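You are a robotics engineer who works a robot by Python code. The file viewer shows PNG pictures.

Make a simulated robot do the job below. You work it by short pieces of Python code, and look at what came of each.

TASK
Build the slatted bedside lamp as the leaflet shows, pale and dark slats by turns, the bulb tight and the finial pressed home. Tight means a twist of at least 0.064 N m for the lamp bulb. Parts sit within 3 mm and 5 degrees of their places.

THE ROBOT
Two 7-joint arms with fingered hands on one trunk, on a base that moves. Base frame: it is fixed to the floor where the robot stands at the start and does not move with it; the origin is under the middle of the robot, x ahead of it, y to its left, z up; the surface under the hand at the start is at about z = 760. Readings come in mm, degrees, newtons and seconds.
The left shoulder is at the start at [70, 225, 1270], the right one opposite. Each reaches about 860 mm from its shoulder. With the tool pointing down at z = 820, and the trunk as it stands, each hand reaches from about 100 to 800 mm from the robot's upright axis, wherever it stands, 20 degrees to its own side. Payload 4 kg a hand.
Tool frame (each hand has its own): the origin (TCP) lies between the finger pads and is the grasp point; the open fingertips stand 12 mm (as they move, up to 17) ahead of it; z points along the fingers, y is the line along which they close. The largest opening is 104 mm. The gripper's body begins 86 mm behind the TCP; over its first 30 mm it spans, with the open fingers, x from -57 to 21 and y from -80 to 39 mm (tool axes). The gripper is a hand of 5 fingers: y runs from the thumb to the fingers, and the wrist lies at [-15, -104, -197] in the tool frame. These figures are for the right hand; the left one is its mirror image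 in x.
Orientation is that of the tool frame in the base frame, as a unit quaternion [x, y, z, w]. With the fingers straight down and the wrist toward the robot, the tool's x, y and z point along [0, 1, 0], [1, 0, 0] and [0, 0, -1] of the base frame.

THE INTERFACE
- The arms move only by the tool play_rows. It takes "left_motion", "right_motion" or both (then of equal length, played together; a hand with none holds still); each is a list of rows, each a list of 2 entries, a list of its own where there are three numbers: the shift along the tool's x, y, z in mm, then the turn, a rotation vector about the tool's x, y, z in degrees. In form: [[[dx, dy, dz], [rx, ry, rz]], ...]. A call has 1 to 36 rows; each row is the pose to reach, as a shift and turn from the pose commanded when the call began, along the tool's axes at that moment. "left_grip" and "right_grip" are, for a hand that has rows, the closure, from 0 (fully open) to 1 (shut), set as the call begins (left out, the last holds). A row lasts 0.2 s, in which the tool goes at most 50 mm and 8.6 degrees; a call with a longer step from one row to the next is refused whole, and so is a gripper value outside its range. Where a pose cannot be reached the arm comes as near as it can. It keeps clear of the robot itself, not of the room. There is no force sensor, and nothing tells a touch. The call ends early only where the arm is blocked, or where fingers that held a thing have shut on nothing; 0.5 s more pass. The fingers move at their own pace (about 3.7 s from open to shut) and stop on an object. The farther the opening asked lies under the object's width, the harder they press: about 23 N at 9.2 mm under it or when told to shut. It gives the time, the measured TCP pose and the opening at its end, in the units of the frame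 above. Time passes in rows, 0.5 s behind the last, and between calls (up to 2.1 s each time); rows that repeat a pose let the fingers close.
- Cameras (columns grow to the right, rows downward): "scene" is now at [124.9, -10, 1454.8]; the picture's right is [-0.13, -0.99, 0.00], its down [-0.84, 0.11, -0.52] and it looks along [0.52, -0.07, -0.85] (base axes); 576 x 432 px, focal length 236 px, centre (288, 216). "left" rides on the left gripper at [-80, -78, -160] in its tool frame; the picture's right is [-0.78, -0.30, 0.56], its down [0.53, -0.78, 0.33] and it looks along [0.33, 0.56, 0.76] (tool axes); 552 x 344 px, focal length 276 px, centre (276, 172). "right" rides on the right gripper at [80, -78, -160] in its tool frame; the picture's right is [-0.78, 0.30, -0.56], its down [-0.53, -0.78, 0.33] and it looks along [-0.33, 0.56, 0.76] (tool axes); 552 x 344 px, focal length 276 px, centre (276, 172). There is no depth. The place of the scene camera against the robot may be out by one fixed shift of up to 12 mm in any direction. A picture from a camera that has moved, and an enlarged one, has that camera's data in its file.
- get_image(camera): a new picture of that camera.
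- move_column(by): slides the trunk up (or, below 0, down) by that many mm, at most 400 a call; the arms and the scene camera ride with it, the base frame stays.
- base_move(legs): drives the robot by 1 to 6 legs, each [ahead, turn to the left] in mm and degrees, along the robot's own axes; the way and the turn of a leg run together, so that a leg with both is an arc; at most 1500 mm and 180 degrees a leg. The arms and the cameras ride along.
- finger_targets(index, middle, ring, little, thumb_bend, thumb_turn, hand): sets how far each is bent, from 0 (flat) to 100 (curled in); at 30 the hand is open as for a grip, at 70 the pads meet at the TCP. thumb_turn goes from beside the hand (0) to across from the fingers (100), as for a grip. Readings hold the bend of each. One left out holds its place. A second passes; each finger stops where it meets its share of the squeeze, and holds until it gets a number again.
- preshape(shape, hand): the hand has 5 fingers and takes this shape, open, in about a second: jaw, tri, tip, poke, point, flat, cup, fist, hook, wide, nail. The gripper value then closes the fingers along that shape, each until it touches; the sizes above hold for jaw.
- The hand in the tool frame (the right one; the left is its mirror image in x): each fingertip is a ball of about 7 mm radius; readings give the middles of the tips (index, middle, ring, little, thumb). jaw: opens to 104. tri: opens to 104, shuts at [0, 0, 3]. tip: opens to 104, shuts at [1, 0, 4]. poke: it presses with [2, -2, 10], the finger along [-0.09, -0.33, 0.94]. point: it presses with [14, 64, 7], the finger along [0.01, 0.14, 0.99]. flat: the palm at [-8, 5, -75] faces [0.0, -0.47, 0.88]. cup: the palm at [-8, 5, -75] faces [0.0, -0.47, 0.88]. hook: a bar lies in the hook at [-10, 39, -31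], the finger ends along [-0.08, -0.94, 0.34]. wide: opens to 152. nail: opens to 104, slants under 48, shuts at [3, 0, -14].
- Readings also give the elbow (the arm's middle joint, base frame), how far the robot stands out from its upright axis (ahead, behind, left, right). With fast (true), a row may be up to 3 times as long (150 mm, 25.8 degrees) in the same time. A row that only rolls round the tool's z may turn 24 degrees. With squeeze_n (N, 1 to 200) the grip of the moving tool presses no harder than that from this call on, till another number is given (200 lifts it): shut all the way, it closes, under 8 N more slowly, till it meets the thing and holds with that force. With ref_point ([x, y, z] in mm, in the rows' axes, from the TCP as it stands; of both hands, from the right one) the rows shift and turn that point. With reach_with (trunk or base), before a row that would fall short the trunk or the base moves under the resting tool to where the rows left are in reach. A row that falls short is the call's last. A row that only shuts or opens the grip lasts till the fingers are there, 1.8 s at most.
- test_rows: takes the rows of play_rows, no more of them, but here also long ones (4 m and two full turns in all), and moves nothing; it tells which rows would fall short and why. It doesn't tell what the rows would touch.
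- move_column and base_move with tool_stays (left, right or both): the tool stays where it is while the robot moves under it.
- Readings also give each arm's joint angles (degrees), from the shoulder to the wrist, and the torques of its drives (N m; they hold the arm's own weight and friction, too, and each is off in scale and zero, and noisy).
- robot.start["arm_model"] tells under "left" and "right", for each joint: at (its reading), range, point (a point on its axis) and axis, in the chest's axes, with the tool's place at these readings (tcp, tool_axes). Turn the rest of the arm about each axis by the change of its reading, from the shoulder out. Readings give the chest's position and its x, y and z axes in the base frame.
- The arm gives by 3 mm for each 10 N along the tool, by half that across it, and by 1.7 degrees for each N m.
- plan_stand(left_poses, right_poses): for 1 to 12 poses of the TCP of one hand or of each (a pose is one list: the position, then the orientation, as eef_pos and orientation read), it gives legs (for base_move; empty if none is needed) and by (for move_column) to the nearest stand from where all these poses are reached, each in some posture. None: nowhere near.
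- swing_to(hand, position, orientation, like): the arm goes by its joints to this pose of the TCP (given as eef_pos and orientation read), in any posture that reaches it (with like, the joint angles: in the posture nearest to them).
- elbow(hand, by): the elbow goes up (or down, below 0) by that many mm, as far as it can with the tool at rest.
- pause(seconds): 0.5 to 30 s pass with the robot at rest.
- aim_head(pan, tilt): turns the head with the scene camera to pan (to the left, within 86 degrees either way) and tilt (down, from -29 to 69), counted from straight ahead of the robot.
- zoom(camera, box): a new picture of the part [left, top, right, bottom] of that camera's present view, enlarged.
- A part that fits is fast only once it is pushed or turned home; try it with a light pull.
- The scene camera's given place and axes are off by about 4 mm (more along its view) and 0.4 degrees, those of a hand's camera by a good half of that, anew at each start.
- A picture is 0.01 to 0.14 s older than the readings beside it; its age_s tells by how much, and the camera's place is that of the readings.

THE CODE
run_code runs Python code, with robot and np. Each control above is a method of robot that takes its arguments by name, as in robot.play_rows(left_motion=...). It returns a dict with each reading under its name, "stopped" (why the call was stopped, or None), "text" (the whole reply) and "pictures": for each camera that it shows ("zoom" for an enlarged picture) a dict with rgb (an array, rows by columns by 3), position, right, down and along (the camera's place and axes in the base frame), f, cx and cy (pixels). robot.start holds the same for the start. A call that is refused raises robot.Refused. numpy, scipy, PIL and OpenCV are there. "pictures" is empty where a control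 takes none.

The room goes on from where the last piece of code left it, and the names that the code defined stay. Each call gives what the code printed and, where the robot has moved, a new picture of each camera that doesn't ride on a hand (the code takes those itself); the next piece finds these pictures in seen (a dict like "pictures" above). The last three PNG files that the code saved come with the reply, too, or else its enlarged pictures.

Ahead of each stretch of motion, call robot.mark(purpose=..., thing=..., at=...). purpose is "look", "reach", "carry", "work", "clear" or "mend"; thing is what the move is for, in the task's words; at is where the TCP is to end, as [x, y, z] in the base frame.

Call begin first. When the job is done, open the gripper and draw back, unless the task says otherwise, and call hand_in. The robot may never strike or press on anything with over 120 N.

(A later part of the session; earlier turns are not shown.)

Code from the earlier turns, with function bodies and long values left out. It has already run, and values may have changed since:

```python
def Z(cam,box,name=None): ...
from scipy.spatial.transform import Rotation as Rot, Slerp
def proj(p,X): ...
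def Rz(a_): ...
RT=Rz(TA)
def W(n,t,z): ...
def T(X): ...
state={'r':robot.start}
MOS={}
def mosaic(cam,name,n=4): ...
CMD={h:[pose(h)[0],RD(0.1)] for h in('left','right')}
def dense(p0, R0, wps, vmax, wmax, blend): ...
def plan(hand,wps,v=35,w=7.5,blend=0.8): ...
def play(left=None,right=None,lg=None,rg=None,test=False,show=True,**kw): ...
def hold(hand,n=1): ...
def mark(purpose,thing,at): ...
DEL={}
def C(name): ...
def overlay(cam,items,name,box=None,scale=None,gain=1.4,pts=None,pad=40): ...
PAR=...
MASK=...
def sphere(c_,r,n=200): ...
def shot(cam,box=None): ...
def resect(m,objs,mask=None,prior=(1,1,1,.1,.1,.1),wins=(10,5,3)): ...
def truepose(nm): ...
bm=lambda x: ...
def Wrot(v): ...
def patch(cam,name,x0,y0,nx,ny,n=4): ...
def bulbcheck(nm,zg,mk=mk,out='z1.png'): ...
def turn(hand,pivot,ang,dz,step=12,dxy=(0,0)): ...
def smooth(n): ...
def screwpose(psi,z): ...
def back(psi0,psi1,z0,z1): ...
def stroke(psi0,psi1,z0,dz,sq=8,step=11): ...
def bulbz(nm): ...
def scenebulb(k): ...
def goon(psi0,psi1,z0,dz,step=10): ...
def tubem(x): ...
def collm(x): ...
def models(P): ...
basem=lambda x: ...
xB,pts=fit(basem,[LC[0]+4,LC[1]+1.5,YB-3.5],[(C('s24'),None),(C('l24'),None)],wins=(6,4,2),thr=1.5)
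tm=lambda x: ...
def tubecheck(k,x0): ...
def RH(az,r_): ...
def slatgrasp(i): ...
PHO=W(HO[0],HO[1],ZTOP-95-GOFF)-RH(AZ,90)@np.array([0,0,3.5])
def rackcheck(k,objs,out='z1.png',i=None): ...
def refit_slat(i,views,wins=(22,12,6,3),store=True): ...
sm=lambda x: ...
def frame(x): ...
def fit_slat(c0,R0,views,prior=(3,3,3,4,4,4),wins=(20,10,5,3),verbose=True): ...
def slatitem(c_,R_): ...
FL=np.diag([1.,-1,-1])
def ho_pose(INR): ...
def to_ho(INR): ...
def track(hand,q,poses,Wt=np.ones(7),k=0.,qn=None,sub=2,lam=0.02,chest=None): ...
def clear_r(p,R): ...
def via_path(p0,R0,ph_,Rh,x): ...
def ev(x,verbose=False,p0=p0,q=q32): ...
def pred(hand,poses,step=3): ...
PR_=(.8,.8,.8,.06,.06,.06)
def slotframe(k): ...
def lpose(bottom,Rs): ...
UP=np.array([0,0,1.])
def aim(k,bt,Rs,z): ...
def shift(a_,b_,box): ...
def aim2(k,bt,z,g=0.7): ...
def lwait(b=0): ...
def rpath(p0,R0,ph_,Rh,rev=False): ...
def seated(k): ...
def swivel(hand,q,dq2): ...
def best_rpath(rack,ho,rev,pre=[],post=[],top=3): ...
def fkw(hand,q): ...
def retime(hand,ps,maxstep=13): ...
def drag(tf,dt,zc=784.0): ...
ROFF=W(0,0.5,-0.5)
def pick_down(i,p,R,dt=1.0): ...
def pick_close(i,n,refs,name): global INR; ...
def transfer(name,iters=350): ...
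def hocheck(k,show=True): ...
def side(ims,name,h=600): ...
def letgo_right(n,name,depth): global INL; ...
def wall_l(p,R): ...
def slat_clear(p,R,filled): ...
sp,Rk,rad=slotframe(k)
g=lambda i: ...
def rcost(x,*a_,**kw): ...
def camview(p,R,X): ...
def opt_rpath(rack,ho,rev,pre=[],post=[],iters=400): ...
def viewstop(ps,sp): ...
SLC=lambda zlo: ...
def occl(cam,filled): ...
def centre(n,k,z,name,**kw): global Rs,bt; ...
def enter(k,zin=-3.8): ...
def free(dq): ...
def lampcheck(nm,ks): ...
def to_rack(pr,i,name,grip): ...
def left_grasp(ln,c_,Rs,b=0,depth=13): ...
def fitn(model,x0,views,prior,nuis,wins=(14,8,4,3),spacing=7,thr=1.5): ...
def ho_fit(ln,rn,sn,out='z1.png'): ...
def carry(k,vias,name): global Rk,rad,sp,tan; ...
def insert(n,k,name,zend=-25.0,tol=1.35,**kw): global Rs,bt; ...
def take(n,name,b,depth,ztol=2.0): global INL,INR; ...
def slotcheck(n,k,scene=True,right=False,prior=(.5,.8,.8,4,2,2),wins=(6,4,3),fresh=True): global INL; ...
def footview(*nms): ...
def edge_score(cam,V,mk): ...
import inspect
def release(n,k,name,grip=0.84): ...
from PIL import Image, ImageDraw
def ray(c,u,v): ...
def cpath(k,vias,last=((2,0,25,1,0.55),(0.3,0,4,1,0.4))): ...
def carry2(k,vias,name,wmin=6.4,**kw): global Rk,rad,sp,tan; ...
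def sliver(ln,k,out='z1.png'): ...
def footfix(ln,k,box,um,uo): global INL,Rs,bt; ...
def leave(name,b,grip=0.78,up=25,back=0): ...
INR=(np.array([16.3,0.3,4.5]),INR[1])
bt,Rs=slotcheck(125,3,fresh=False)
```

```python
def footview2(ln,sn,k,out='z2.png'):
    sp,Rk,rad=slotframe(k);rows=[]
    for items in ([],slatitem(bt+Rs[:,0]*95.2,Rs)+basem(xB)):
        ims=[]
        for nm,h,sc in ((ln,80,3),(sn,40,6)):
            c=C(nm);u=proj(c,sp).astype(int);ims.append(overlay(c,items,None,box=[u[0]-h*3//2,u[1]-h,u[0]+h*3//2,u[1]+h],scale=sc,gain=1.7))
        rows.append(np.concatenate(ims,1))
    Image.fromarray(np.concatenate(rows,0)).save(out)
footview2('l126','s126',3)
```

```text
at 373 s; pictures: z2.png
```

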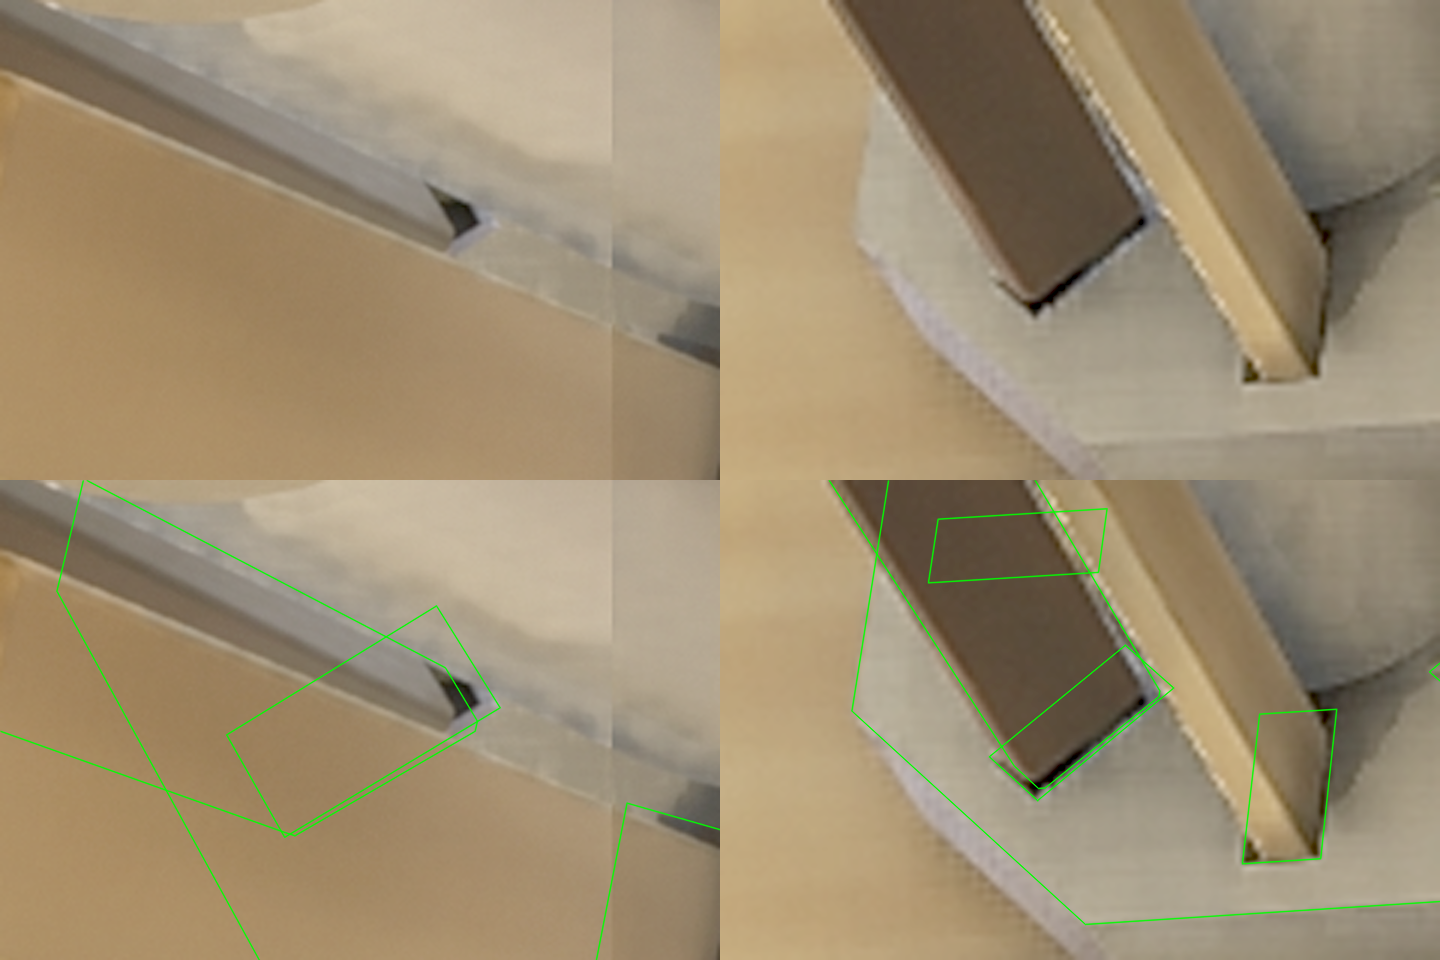

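```python
u=proj(C('l126'),sp).astype(int);footfix('l126',3,[u[0]-120,u[1]-80],np.array([462,216.5])*10/3,np.array([442,210.5])*10/3)
centre(127,3,0.8,'dark slat',wins=(3,2,2));footview2('l127','s127',3)
```

```text
FOOT [1.93 1.81 1.96] rot [ 0.4  -0.76 -0.73]
   left meas-cmd [-4.03  0.12  0.32] [ 0.23  0.24 -0.02]
373.5 [18.2, 2.56, 5.76, 3.87, -0.52, -0.1, -0.04]
fit [ 0.48  0.17 -0.31  0.39 -0.02 -0.34] +- [0.28 0.13 0.17 0.38 0.08 0.11] ['v0/0 n62 0.51', 'v1/0 n40 0.62']
true-cmd [-3.71  0.23  0.6 ] foot in tool [  6.27  -8.02 184.15] 
FOOT (rad,tan,z) [-1.14 -0.73  1.85] rot [-0.14  0.18  0.15]
at 374 s; pictures: scene, z1.png, z2.png
```

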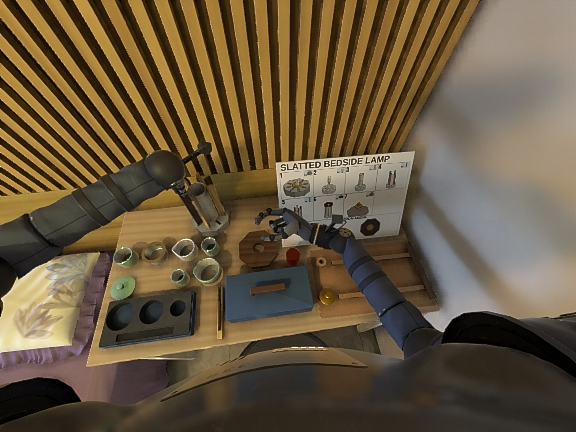

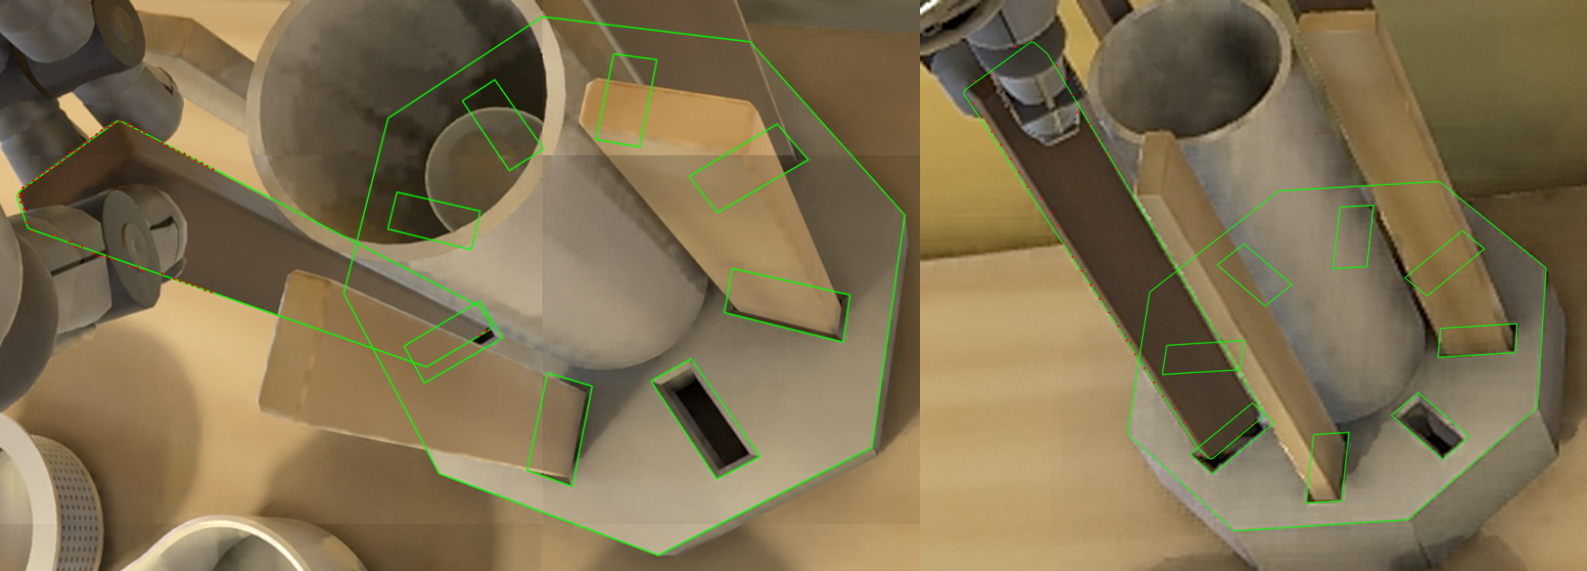

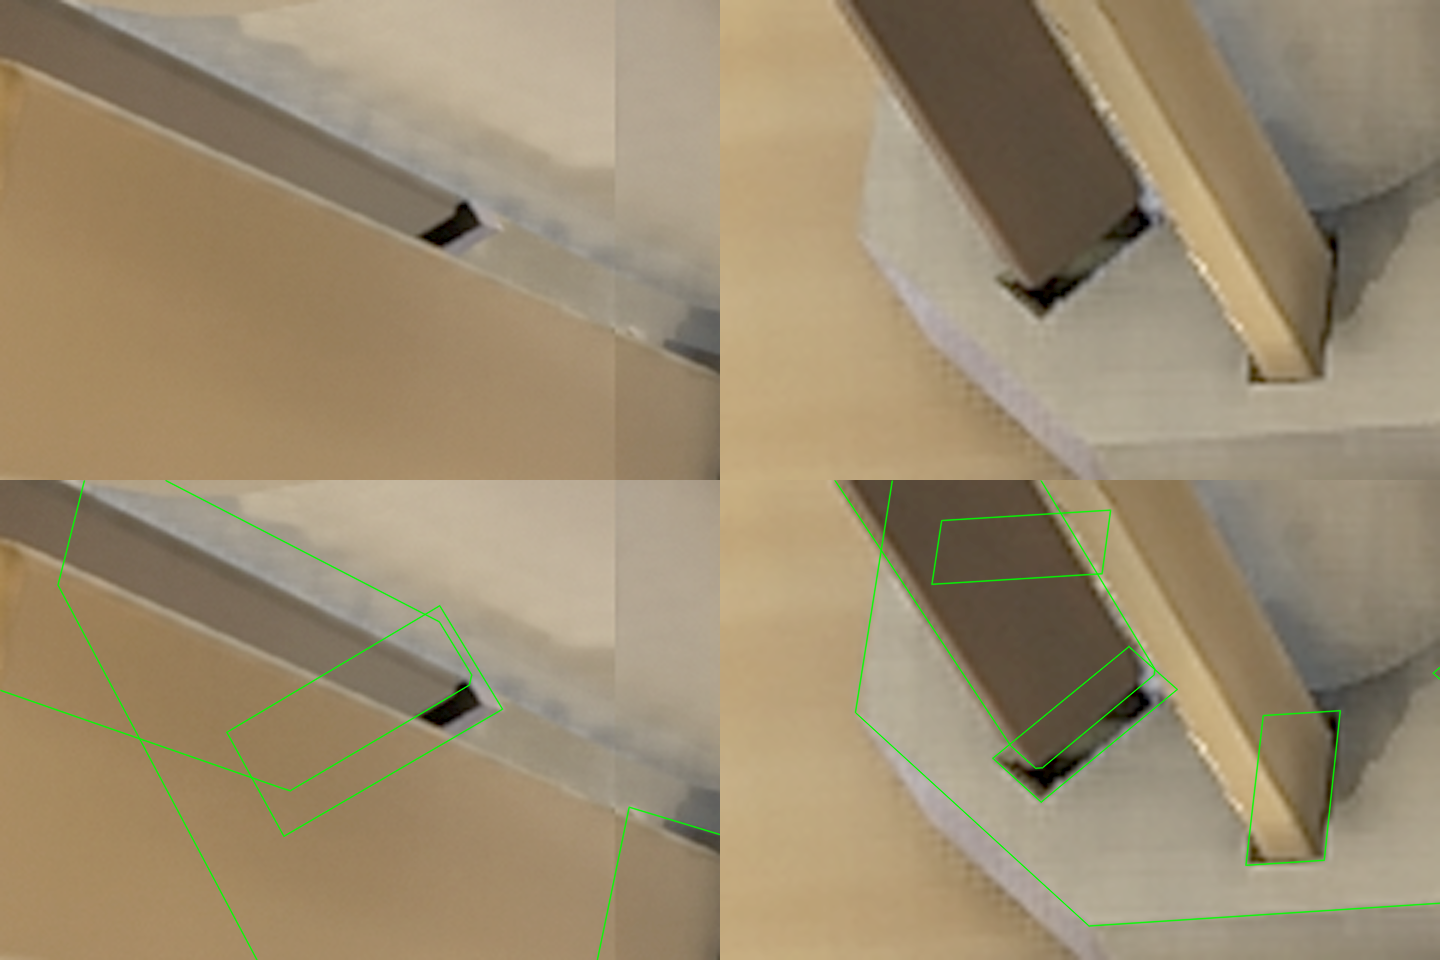

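```python
u=proj(C('l127'),sp).astype(int);footfix('l127',3,[u[0]-120,u[1]-80],np.array([472,203])*10/3,np.array([457,211])*10/3)
insert(128,3,'dark slat',zend=-9,tol=1.5)
release(132,3,'dark slat',grip=0.85)
```

```text
FOOT [ 0.53 -0.79  1.85] rot [-0.16 -0.32  0.15]
   left meas-cmd [-4.41 -0.7  -0.02] [ 0.23  0.24 -0.02]
enter dq [-0.03  0.7   0.21 -0.35  0.02  0.12 -0.07]
fit [ 0.06  0.3  -0.33 -0.82 -2.08  0.07] +- [0.32 0.15 0.19 0.44 0.34 0.15] ['v0/0 n53 0.77', 'v1/0 n35 0.66']
true-cmd [-3.51  0.28  0.72] foot in tool [  7.37 -14.91 183.69] 
FOOT (rad,tan,z) [-0.16  6.5  -3.52] rot [ 1.96 -0.33 -0.6 ]
   left meas-cmd [-3.22  0.17  0.16] [ 0.23  0.24 -0.02]
seat dq [-0.08 -0.11 -0.03 -0.3  -0.01  0.13 -0.06] [[-8.0, 8.0, 3.7], [8.5, 7.2, 3.4], [24.9, -5.4, -64.3], [36.4, -5.1, -71.1], [-0.4, -11.4, 3.0]]
   left meas-cmd [-3.19 -0.03  0.26] [ 0.23  0.24 -0.02]
377.4 13.4 [[-9.3, 15.2, 4.1], [8.3, 14.7, 3.7], [25.9, -6.8, -56.2], [35.9, -8.7, -61.8], [-0.6, -16.5, 3.5]]
at 377 s; pictures: scene, z1.png
```

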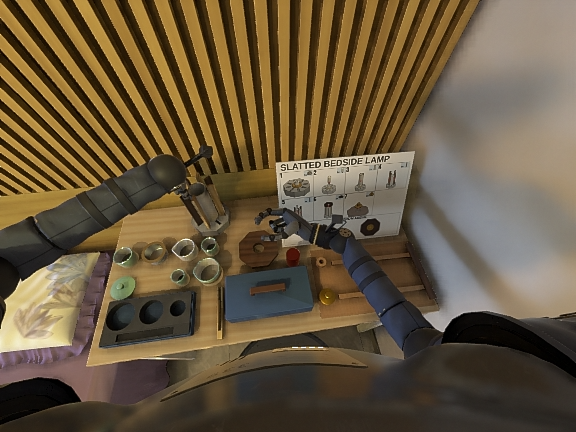

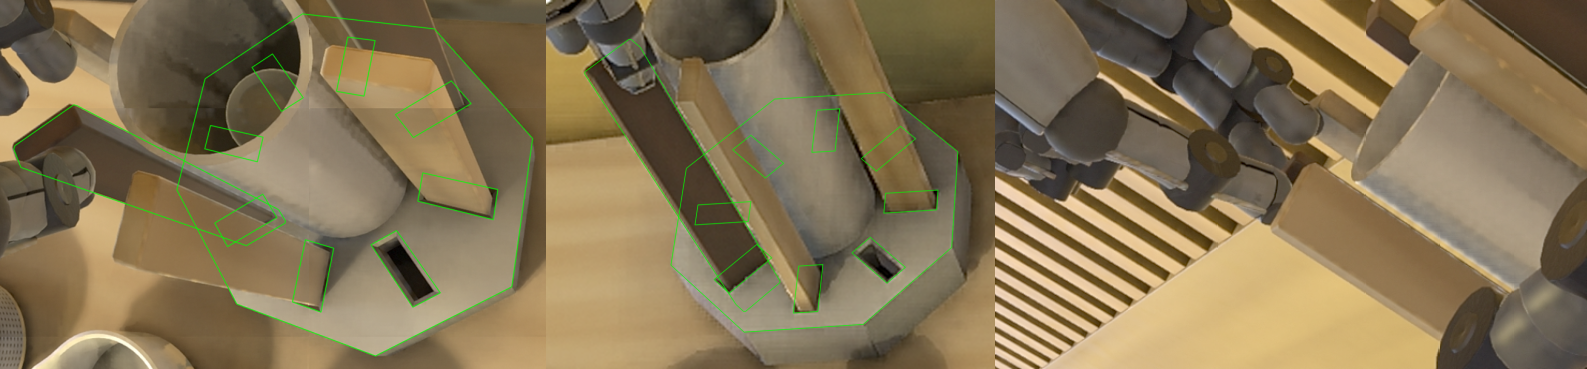

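```python
leave('dark slat',0);FILLED=[4,0,6,2,7,1,3]
M=models(PAR)
overlay(C('r120'),[M['sl7']],'z1.png',box=[300,200,1500,1000])
patch('scene','s133',350,220,1,2);DEL['s133']=np.zeros(6)
overlay(C('s133'),[M['sl7']],'z2.png',pad=160)
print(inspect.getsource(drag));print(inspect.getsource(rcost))
```

```text
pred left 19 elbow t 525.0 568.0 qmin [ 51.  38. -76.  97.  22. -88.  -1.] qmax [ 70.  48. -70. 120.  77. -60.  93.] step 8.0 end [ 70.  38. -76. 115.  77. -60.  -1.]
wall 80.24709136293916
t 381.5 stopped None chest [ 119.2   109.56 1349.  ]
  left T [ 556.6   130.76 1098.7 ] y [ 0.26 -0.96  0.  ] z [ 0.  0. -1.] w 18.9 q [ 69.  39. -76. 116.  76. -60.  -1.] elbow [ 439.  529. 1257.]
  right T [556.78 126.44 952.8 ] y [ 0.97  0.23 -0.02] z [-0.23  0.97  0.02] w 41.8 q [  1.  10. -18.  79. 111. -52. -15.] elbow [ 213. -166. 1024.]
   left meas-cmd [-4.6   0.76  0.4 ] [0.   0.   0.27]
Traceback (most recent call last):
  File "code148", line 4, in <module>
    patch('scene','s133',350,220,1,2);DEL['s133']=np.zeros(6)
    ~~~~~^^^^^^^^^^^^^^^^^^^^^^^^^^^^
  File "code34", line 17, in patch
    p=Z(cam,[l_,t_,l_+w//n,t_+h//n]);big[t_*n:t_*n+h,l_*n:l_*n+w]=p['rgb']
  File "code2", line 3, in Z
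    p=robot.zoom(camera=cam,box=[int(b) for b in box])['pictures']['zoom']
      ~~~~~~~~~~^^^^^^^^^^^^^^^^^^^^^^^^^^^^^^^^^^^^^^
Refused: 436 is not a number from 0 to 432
at 381 s; pictures: scene, z1.png
```

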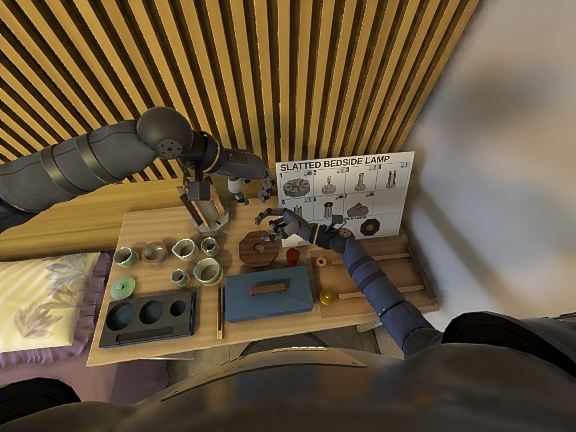

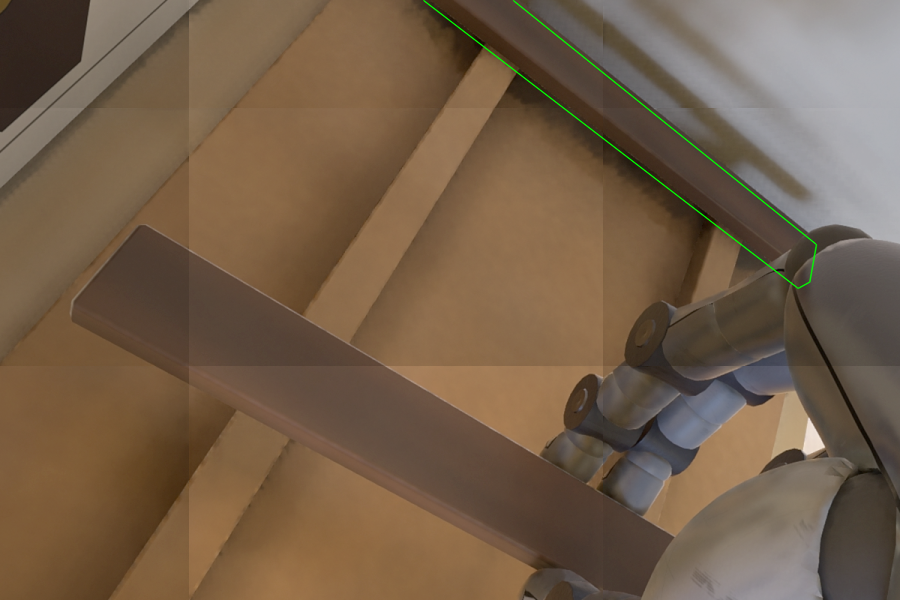

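```python
patch('scene','s133',270,130,2,2);DEL['s133']=resect(MOS['s133'],['leaf'],prior=PR_,wins=(4,2))
overlay(C('s133'),[M['sl7']],'z2.png',pad=200)
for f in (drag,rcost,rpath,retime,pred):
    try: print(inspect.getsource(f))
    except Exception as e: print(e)
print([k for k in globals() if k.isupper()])
```

```text
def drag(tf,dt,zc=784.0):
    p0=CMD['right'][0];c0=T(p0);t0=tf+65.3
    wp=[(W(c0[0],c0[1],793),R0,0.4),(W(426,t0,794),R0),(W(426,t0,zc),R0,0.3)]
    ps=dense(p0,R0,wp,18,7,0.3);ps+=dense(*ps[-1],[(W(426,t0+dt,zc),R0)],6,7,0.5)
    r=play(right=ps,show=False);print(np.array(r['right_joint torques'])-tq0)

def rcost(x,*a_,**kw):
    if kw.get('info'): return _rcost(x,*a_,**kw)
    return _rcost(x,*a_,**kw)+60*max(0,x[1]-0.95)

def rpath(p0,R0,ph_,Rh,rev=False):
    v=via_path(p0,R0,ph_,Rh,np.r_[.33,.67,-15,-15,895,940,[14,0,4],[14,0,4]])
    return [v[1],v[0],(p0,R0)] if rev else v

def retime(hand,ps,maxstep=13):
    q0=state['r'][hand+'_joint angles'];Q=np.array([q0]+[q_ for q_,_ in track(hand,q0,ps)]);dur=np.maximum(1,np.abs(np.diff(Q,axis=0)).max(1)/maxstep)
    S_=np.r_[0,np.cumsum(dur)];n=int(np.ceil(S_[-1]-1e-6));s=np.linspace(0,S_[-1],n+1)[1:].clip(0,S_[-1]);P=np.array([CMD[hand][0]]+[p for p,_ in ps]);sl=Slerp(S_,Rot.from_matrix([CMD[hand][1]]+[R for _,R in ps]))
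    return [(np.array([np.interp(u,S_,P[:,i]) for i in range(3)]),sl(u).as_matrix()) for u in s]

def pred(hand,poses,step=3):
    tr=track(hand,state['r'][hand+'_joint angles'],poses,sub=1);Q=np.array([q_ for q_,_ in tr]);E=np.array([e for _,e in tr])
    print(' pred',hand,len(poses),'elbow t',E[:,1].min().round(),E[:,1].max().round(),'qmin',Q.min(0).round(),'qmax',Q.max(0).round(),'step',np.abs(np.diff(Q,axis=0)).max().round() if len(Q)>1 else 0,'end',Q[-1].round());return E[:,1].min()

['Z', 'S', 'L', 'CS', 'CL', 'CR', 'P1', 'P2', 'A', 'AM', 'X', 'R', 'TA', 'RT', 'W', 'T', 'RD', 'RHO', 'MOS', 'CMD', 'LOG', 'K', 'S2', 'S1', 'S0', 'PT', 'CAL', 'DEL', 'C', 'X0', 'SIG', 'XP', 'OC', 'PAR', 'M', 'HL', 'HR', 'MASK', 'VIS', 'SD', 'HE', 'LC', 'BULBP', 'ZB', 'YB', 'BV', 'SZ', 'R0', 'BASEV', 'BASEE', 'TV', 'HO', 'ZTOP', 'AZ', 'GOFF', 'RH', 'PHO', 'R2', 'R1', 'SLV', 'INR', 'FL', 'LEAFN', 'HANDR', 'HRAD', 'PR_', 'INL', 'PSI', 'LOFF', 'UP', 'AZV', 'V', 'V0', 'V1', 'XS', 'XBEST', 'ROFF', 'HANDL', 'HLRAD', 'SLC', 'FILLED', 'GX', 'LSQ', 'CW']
at 381 s; pictures: z2.png
```

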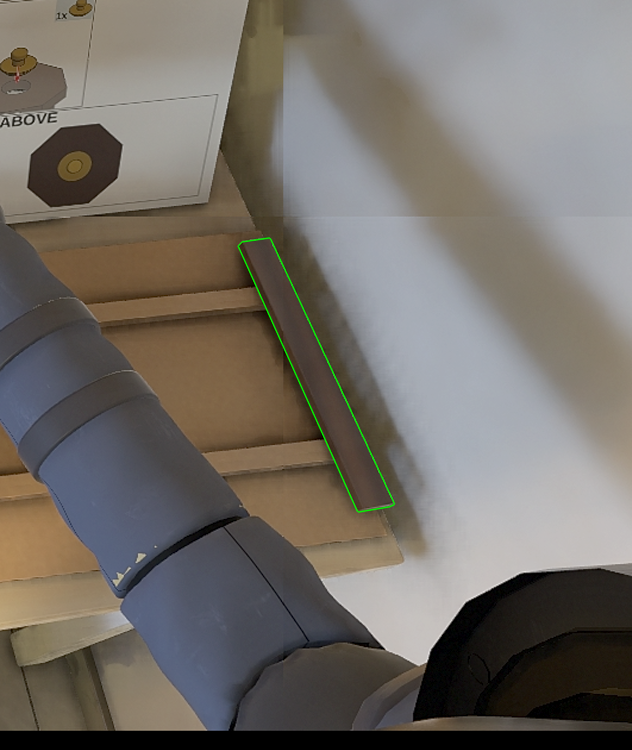

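```python
print(refit_slat(7,[(C('r120'),MASK['r2']),(C('s133'),None)],wins=(8,5,3),store=False))
GOFF=5.0
pg7,Rg=slatgrasp(7);pg=pg7+W(0,32,0);print(T(pg))
try: ps7=opt_rpath((pg+UP*40,Rg),CMD['right'],True,iters=1200)
except AssertionError: print('assert')
pr_next=retime('right',ps7);pred('right',pr_next)
OPENH=np.array([[24,74,0],[-20,74,0],[24,72,-30],[-58,50,-40],[24,45,-86],[-58,45,-86],[0,-68,0],[110,-78,-160]])
print([round(((OPENH@R.T+p)@RT)[:,1].min()) for p,R in pr_next]);print([T(p).round().tolist() for p,R in pr_next[::3]])
```

```text
fit [ 437.91 -369.66    1.52] +- [0.1  0.05 0.06] ['v0/0 n116 0.38', 'v1/0 n51 2.03']
[ 437.91 -369.66    1.52]
[ 432.31 -335.39  781.3 ]
rpath 29.9 (24, 505, -213, -275, 34, 12, np.float64(10.0), array([-18.,  12.,  11., 106., -22., -85.,  83.])) [  0.31   0.88   9.12   0.81 888.44 971.25  17.2   -2.83   5.22  -4.8  -34.75   7.55]
 pred right 24 elbow t -218.0 -168.0 qmin [-30.  10. -18.  80. -21. -85. -15.] qmax [  0.  18.  19. 119. 111. -19.  84.] step 13.0 end [-18.  13.  11. 106. -21. -85.  84.]
[-49, -49, -46, -41, -32, -27, -50, -80, -115, -150, -184, -217, -250, -280, -304, -323, -336, -348, -358, -371, -390, -402, -409, -410]
[[557.0, 125.0, 954.0], [551.0, 103.0, 961.0], [540.0, 58.0, 965.0], [517.0, -38.0, 937.0], [493.0, -140.0, 905.0], [471.0, -221.0, 875.0], [452.0, -278.0, 849.0], [435.0, -328.0, 825.0]]
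at 381 s; pictures: none, as the robot has not moved
```

```python
pr=pr_next[:-1]+dense(*pr_next[-2],[(pg+UP*17+ROFF,Rg)],9,7,0.4)
assert pred('right',pr)>-290
n,tx=play(right=pr,test=True);assert tx.startswith('every row'),tx
mark('reach','dark slat',pg);r=play(right=pr,rg=0.1);assert not r['stopped'];print(r['right_fingertips'],r['right_joint torques'])
patch('right','r134',60,0,3,4);DEL['r134']=np.array([-0.8,-0.4,0.1,0,0,0]);vw=[(C('r134'),MASK['r2'])];print(refit_slat(7,vw));p,R=truepose('r134');print(T(p-CMD['right'][0]))
ft=np.array(r['right_fingertips'])[[0,1,4]];M=models(PAR)
overlay(C('r134'),[(sphere(p+R@f_,7.3),'hull') for f_ in ft]+[M['sl7']],'z1.png',pad=100)
```

```text
pred right 27 elbow t -218.0 -168.0 qmin [-30.  10. -18.  80. -22. -85. -15.] qmax [  0.  18.  19. 119. 111. -19.  86.] step 13.0 end [-18.  12.  10. 102. -22. -82.  86.]
t 387.1 stopped None chest [ 118.49  111.08 1350.7 ]
  left T [ 557.31  131.46 1097.4 ] y [ 0.27 -0.96  0.  ] z [-0. -0. -1.] w 18.9 q [ 69.  39. -76. 116.  76. -60.  -0.] elbow [ 439.  529. 1257.]
  right T [ 433.97 -334.07  798.3 ] y [ 0.02 -1.    0.  ] z [ 0. -0. -1.] w 93.0 q [-18.  13.   9. 102. -22. -82.  87.] elbow [ 112. -190. 1039.]
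   right meas-cmd [1.67 0.82 0.5 ] [-0.23 -0.02  0.1 ]
[[9.6, 54.6, 3.6], [-9.2, 52.5, 4.0], [-24.4, -6.6, -54.5], [-36.2, -9.1, -61.2], [0.7, -55.1, 3.1]] [2.88, 7.36, 2.75, 6.15, -1.34, -0.07, 0.1]
fit [ 437.93 -367.45    1.4 ] +- [0.05 0.05 0.05] ['v0/0 n104 0.32']
[ 437.93 -367.45    1.4 ]
[2.25 1.56 0.22]
at 387 s; pictures: scene, z1.png
```

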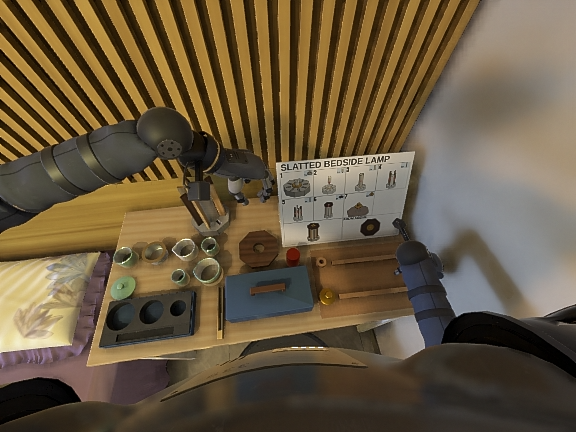

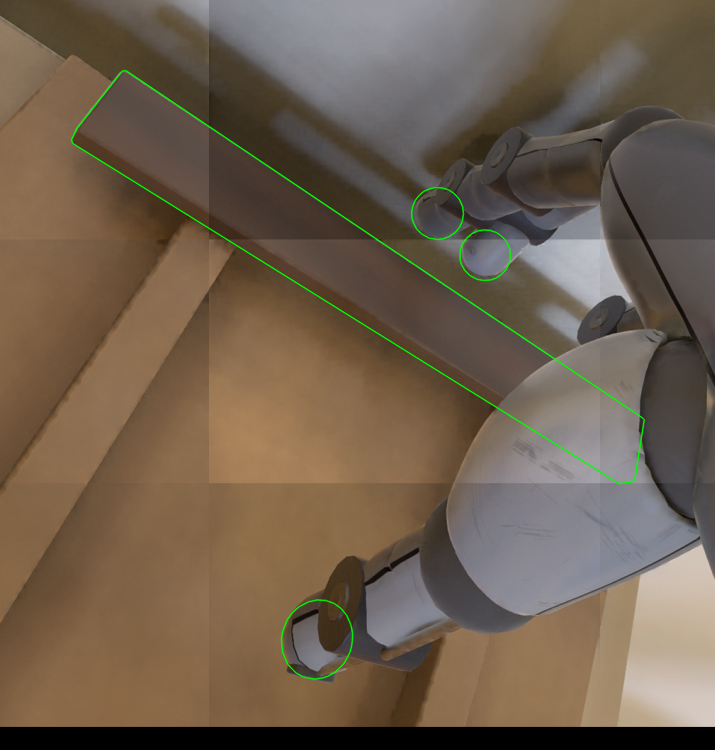

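```python
dq=pick_down(7,p,R,30.8)
assert dq[3]>-1.2
r=play(right=hold('right',4),rg=1,squeeze_n=10,show=False);print(r['t'],r['right_grip_width'],r['right_fingertips'],r['right_joint torques'])
side([g(shot('right')['rgb'])],'z1.png',700)
```

```text
right meas-cmd [2.93 4.72 3.92] [-1.53 -0.16  0.19]
dq [-0.86  2.51  2.1  -1.72 -0.51 -0.05  0.01] [[9.6, 54.6, 3.6], [-8.9, 53.8, 3.9]]
Traceback (most recent call last):
  File "code153", line 2, in <module>
    assert dq[3]>-1.2
           ^^^^^^^^^^
AssertionError
at 389 s; pictures: scene
```

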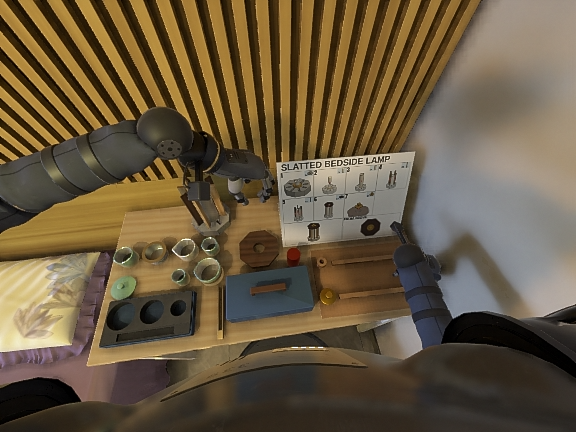

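```python
r=state['r'];print(r['right_fingertips'],r['right_joint angles'],r['right_joint torques'],T(np.array(r['right_elbow'])) if 'right_elbow' in r else list(r.keys()))
patch('right','r135',60,0,3,4);DEL['r135']=np.array([-0.8,-0.4,0.1,0,0,0]);vw=[(C('r135'),MASK['r2'])];print(refit_slat(7,vw,store=False));p,R=truepose('r135');print(T(p),T(p-CMD['right'][0]))
ft=np.array(r['right_fingertips'])[[0,1,4]];M=models(PAR)
overlay(C('r135'),[(sphere(p+R@f_,7.3),'hull') for f_ in ft]+[M['sl7']],'z1.png',pad=100)
side([g(Z('scene',[360,200,504,308])['rgb']),g(shot('left')['rgb'])],'z2.png',560)
print(r['text'][-1500:])
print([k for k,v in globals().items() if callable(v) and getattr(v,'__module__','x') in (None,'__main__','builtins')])
```

```text
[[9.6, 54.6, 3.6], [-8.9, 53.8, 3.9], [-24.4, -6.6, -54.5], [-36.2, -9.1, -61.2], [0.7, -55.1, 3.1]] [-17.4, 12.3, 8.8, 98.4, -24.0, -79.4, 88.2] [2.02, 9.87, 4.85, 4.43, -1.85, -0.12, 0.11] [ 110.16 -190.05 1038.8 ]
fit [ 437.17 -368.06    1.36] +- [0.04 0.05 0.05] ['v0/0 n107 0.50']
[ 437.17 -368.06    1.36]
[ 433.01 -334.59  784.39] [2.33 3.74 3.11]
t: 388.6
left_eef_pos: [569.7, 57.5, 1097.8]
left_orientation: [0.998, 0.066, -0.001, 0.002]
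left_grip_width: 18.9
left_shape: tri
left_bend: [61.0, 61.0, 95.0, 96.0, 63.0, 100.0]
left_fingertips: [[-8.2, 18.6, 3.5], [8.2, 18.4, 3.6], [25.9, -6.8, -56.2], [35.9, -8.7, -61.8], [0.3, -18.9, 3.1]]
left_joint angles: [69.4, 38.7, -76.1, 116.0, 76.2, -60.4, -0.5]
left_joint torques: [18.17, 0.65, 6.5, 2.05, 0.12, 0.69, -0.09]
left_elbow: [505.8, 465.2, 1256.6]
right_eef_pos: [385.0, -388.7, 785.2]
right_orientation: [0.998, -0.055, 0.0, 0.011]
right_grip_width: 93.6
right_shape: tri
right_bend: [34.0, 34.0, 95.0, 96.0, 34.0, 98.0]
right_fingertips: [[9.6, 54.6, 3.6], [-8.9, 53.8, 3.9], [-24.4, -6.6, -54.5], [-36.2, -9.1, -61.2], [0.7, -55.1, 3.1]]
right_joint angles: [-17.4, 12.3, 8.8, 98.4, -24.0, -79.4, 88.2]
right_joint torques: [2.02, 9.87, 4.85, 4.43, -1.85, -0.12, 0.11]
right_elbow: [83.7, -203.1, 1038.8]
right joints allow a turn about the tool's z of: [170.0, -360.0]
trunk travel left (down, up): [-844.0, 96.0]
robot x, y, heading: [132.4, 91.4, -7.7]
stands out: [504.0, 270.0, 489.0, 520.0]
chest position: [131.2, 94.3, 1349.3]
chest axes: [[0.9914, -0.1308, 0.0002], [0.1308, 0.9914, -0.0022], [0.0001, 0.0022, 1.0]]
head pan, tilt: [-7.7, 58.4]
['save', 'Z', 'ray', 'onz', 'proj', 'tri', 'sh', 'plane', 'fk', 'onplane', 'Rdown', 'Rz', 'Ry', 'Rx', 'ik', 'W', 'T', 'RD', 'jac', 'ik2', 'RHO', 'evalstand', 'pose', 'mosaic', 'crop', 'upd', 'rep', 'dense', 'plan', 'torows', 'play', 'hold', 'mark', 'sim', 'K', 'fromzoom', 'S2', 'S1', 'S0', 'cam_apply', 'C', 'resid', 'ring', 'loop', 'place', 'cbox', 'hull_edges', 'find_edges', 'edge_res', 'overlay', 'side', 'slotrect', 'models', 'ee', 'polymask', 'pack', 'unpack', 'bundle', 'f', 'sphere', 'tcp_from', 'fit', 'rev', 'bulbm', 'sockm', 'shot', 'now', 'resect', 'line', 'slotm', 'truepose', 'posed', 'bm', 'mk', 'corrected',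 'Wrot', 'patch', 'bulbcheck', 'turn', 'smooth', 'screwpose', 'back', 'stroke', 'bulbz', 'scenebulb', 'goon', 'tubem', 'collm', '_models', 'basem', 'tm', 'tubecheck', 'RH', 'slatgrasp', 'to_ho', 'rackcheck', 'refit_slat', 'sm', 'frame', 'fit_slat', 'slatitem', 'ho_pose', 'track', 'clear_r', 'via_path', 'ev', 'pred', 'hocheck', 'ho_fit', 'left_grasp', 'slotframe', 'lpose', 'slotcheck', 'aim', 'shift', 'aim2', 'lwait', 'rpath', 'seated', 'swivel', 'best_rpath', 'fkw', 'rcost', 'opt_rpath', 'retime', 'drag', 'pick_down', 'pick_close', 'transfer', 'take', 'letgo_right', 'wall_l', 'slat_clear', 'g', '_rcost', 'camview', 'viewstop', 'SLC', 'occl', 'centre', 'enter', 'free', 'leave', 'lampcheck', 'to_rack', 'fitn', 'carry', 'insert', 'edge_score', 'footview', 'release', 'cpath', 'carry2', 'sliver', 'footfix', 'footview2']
at 389 s; pictures: z1.png, z2.png
```

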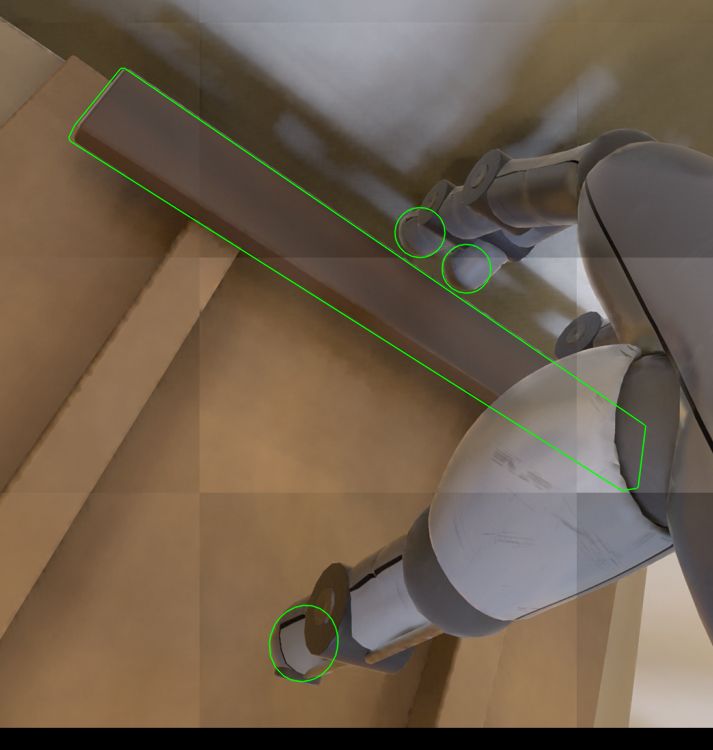

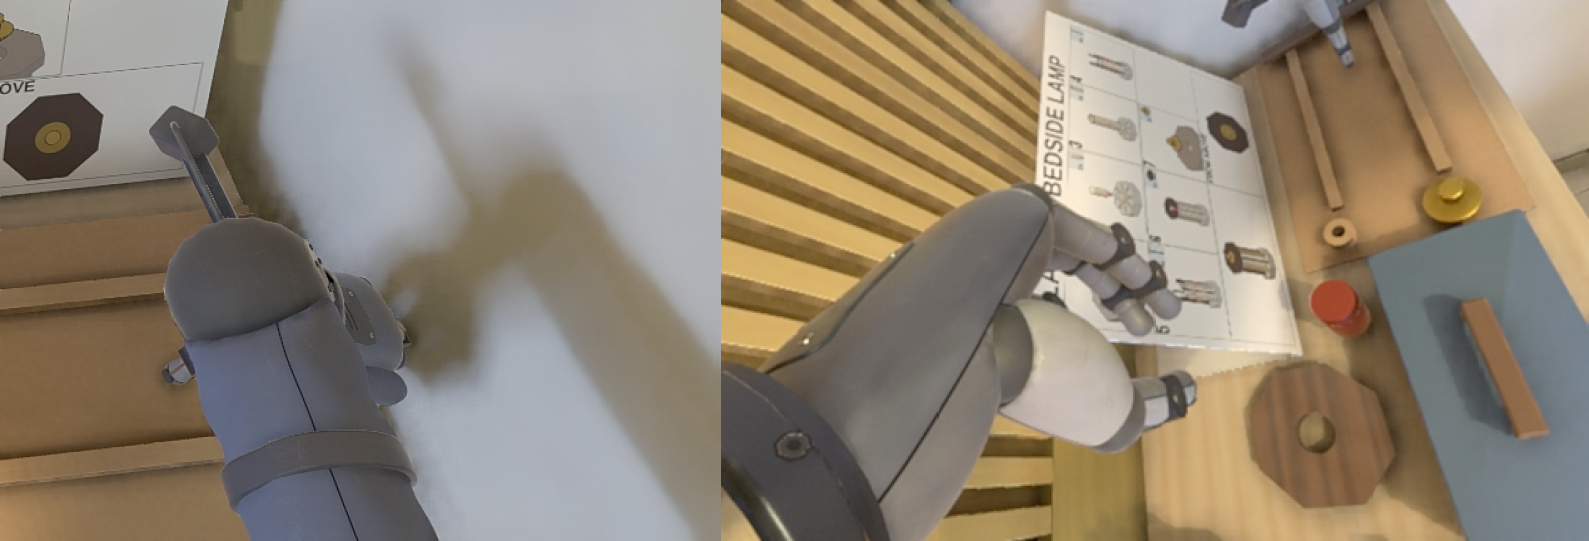

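```python
p0,R0=CMD['right'];mark('reach','dark slat',p0+W(0,12,0))
ps=[(p0+W(0,d_,0),R0) for d_ in (4,6,8,10,12)]+[(p0+W(0,12,0),R0)]*7
r=play(right=ps,rg=1,squeeze_n=10,show=False);print(r['t'],r['right_grip_width'],r['right_fingertips'],r['right_joint torques'])
side([g(shot('right')['rgb'])],'z1.png',700)
```

```text
right meas-cmd [ 1.6  -0.39 -0.08] [-0.15 -0.16  0.2 ]
391.5 15.8 [[9.2, 11.5, 4.9], [-8.9, 15.0, 4.8], [-24.4, -6.6, -54.5], [-35.8, -8.5, -62.2], [0.5, -21.0, 4.1]] [2.99, 5.63, 0.82, 6.67, -0.68, -0.04, 0.06]
at 391 s; pictures: scene, z1.png
```

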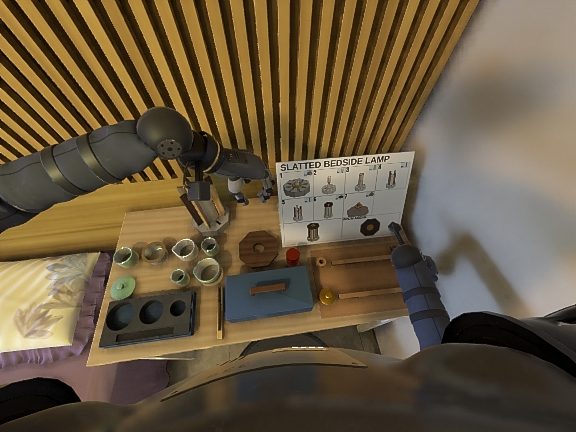

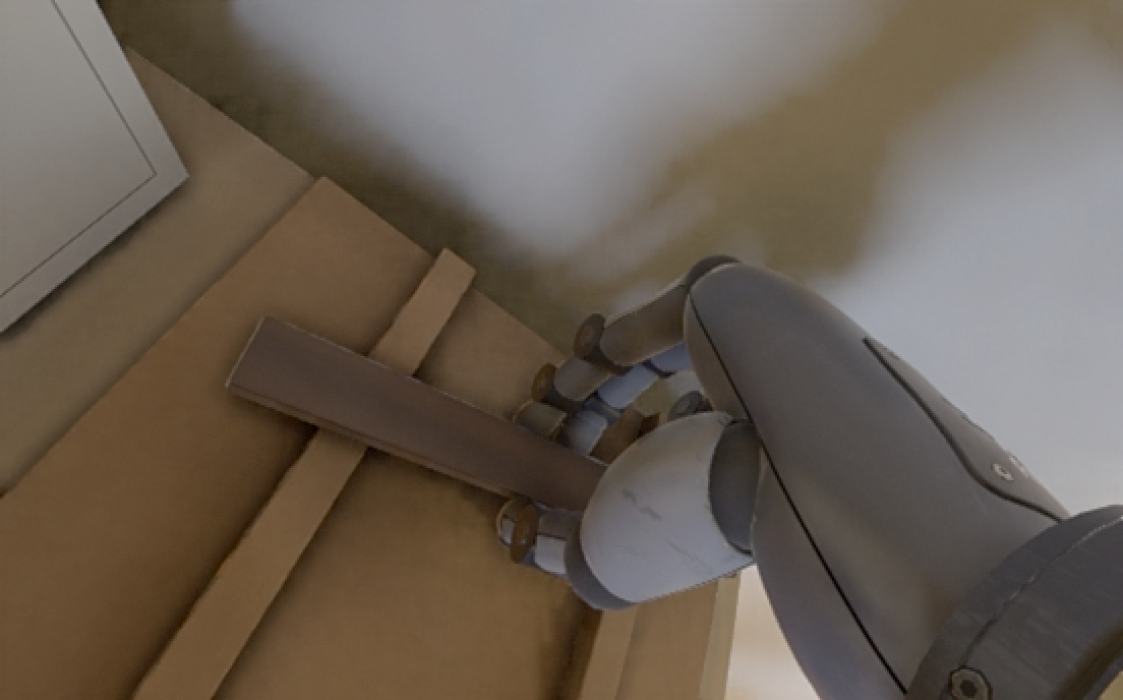

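```python
p0,R0=CMD['right'];mark('carry','dark slat',PHO)
r=play(right=plan('right',[(p0+UP*8,R0,0.4),(p0+UP*40+W(0,10,0),R0)],v=16,blend=0.5),show=False);print(r['right_grip_width'],r['right_fingertips'])
patch('right','r136',60,86,2,3);DEL['r136']=np.array([-0.8,-0.4,0.1,0,0,0]);p,R=truepose('r136')
ft=np.array(r['right_fingertips']);a0=np.degrees(np.arctan2(ft[0,1]-ft[1,1],18));y0=(ft[0,1]+ft[1,1])/4+ft[4,1]/2
G=[(a_,y_) for a_ in np.arange(-14,6,0.5) for y_ in np.arange(-8,4,1.0)]
sc=[edge_score(C('r136'),slatitem(p+R@np.array([GOFF,y_,4.5]),R@Rz(a_)@FL)[0][0],MASK['r2']) for a_,y_ in G];a1,y1=G[int(np.argmax(sc))];print(a0,y0,a1,y1)
c_,Rs,_=fit_slat(p+R@np.array([GOFF,y1,4.5]),R@Rz(a1)@FL,[(C('r136'),MASK['r2'])],prior=(4,2,1,3,2,3),wins=(26,14,7,3))
INR=(R.T@(c_-p),R.T@Rs);print(INR[0],np.degrees(Rot.from_matrix(FL@INR[1]).as_rotvec()))
overlay(C('r136'),slatitem(c_,Rs)+[(sphere(p+R@f_,7.3),'hull') for f_ in ft[[0,1,4]]],'z1.png',pad=60)
```

```text
right meas-cmd [ 0.48 -0.66  0.22] [-0.16 -0.05  0.07]
16.7 [[9.2, 11.5, 4.9], [-8.5, 14.2, 5.3], [-25.4, -5.1, -64.4], [-37.6, -5.3, -70.4], [-0.3, -19.7, 2.9]]
-8.530765609948132 -3.425 -5.5 -1.0
fit [-2.96  0.18  0.1   0.01 -0.25  0.16] +- [0.05 0.25 0.68 2.05 0.33 0.13] ['v0/0 n181 0.04']
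[ 2.04 -0.9   4.4 ] [ 0.02 -0.24  5.66]
at 393 s; pictures: scene, z1.png
```

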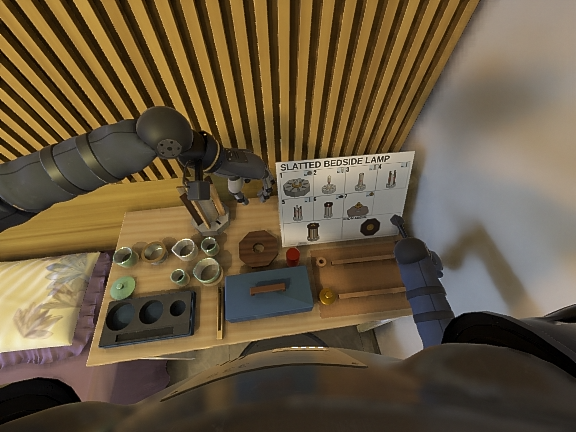

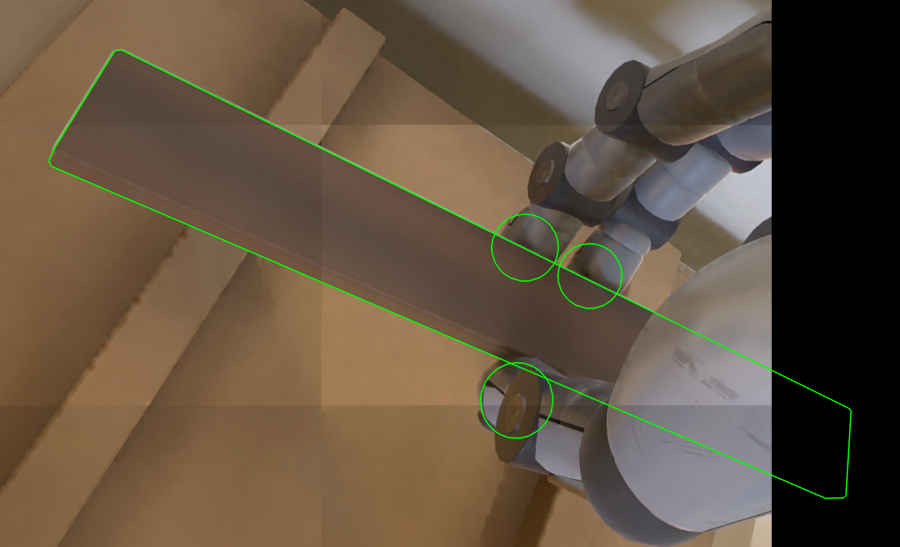

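```python
INR=(np.array([2.0,-1.8,4.4]),INR[1])
pr=retime('right',opt_rpath(tuple(CMD['right']),ho_pose(INR),False,iters=700))
CLH=np.array([[24,60,-25],[-58,50,-40],[24,45,-86],[-58,45,-86],[110,-78,-160],[-95,20,4],[98,3,4]])
print([round(((CLH@R.T+p)@RT)[:,1].min()) for p,R in pr][:10],[round((CLH[5]@R.T+p)[2]) for p,R in pr])
assert min(((CLH@R.T+p)@RT)[:,1].min() for p,R in pr)>-385 and pred('right',pr)>-280
print([T(CLH[5]@R.T+p).round().tolist() for p,R in pr[8:]])
```

```text
rpath 22.3 (20, 482, -224, -256, 26, 10, np.float64(7.0), array([  0.,   7., -13.,  85.,  97., -56.,  -2.])) [  0.29   0.63   6.81  -0.06 858.44 917.44  -0.32   2.26  -0.78   0.17   1.5   -0.76]
[-374, -365, -349, -336, -321, -305, -287, -266, -244, -219] [817, 817, 817, 816, 815, 814, 814, 815, 817, 820, 824, 829, 834, 839, 845, 853, 861, 867, 870, 871]
 pred right 20 elbow t -225.0 -157.0 qmin [-27.   8. -14.  85. -23. -87.  -2.] qmax [  0.  19.   9. 120.  98. -45.  85.] step 10.0 end [  0.   8. -14.  85.  98. -55.  -2.]
[[429.0, -182.0, 817.0], [443.0, -152.0, 820.0], [458.0, -122.0, 824.0], [473.0, -90.0, 829.0], [489.0, -56.0, 834.0], [505.0, -21.0, 839.0], [522.0, 16.0, 845.0], [538.0, 54.0, 853.0], [553.0, 90.0, 861.0], [563.0, 117.0, 867.0], [568.0, 130.0, 870.0], [569.0, 133.0, 871.0]]
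at 393 s; pictures: none, as the robot has not moved
```

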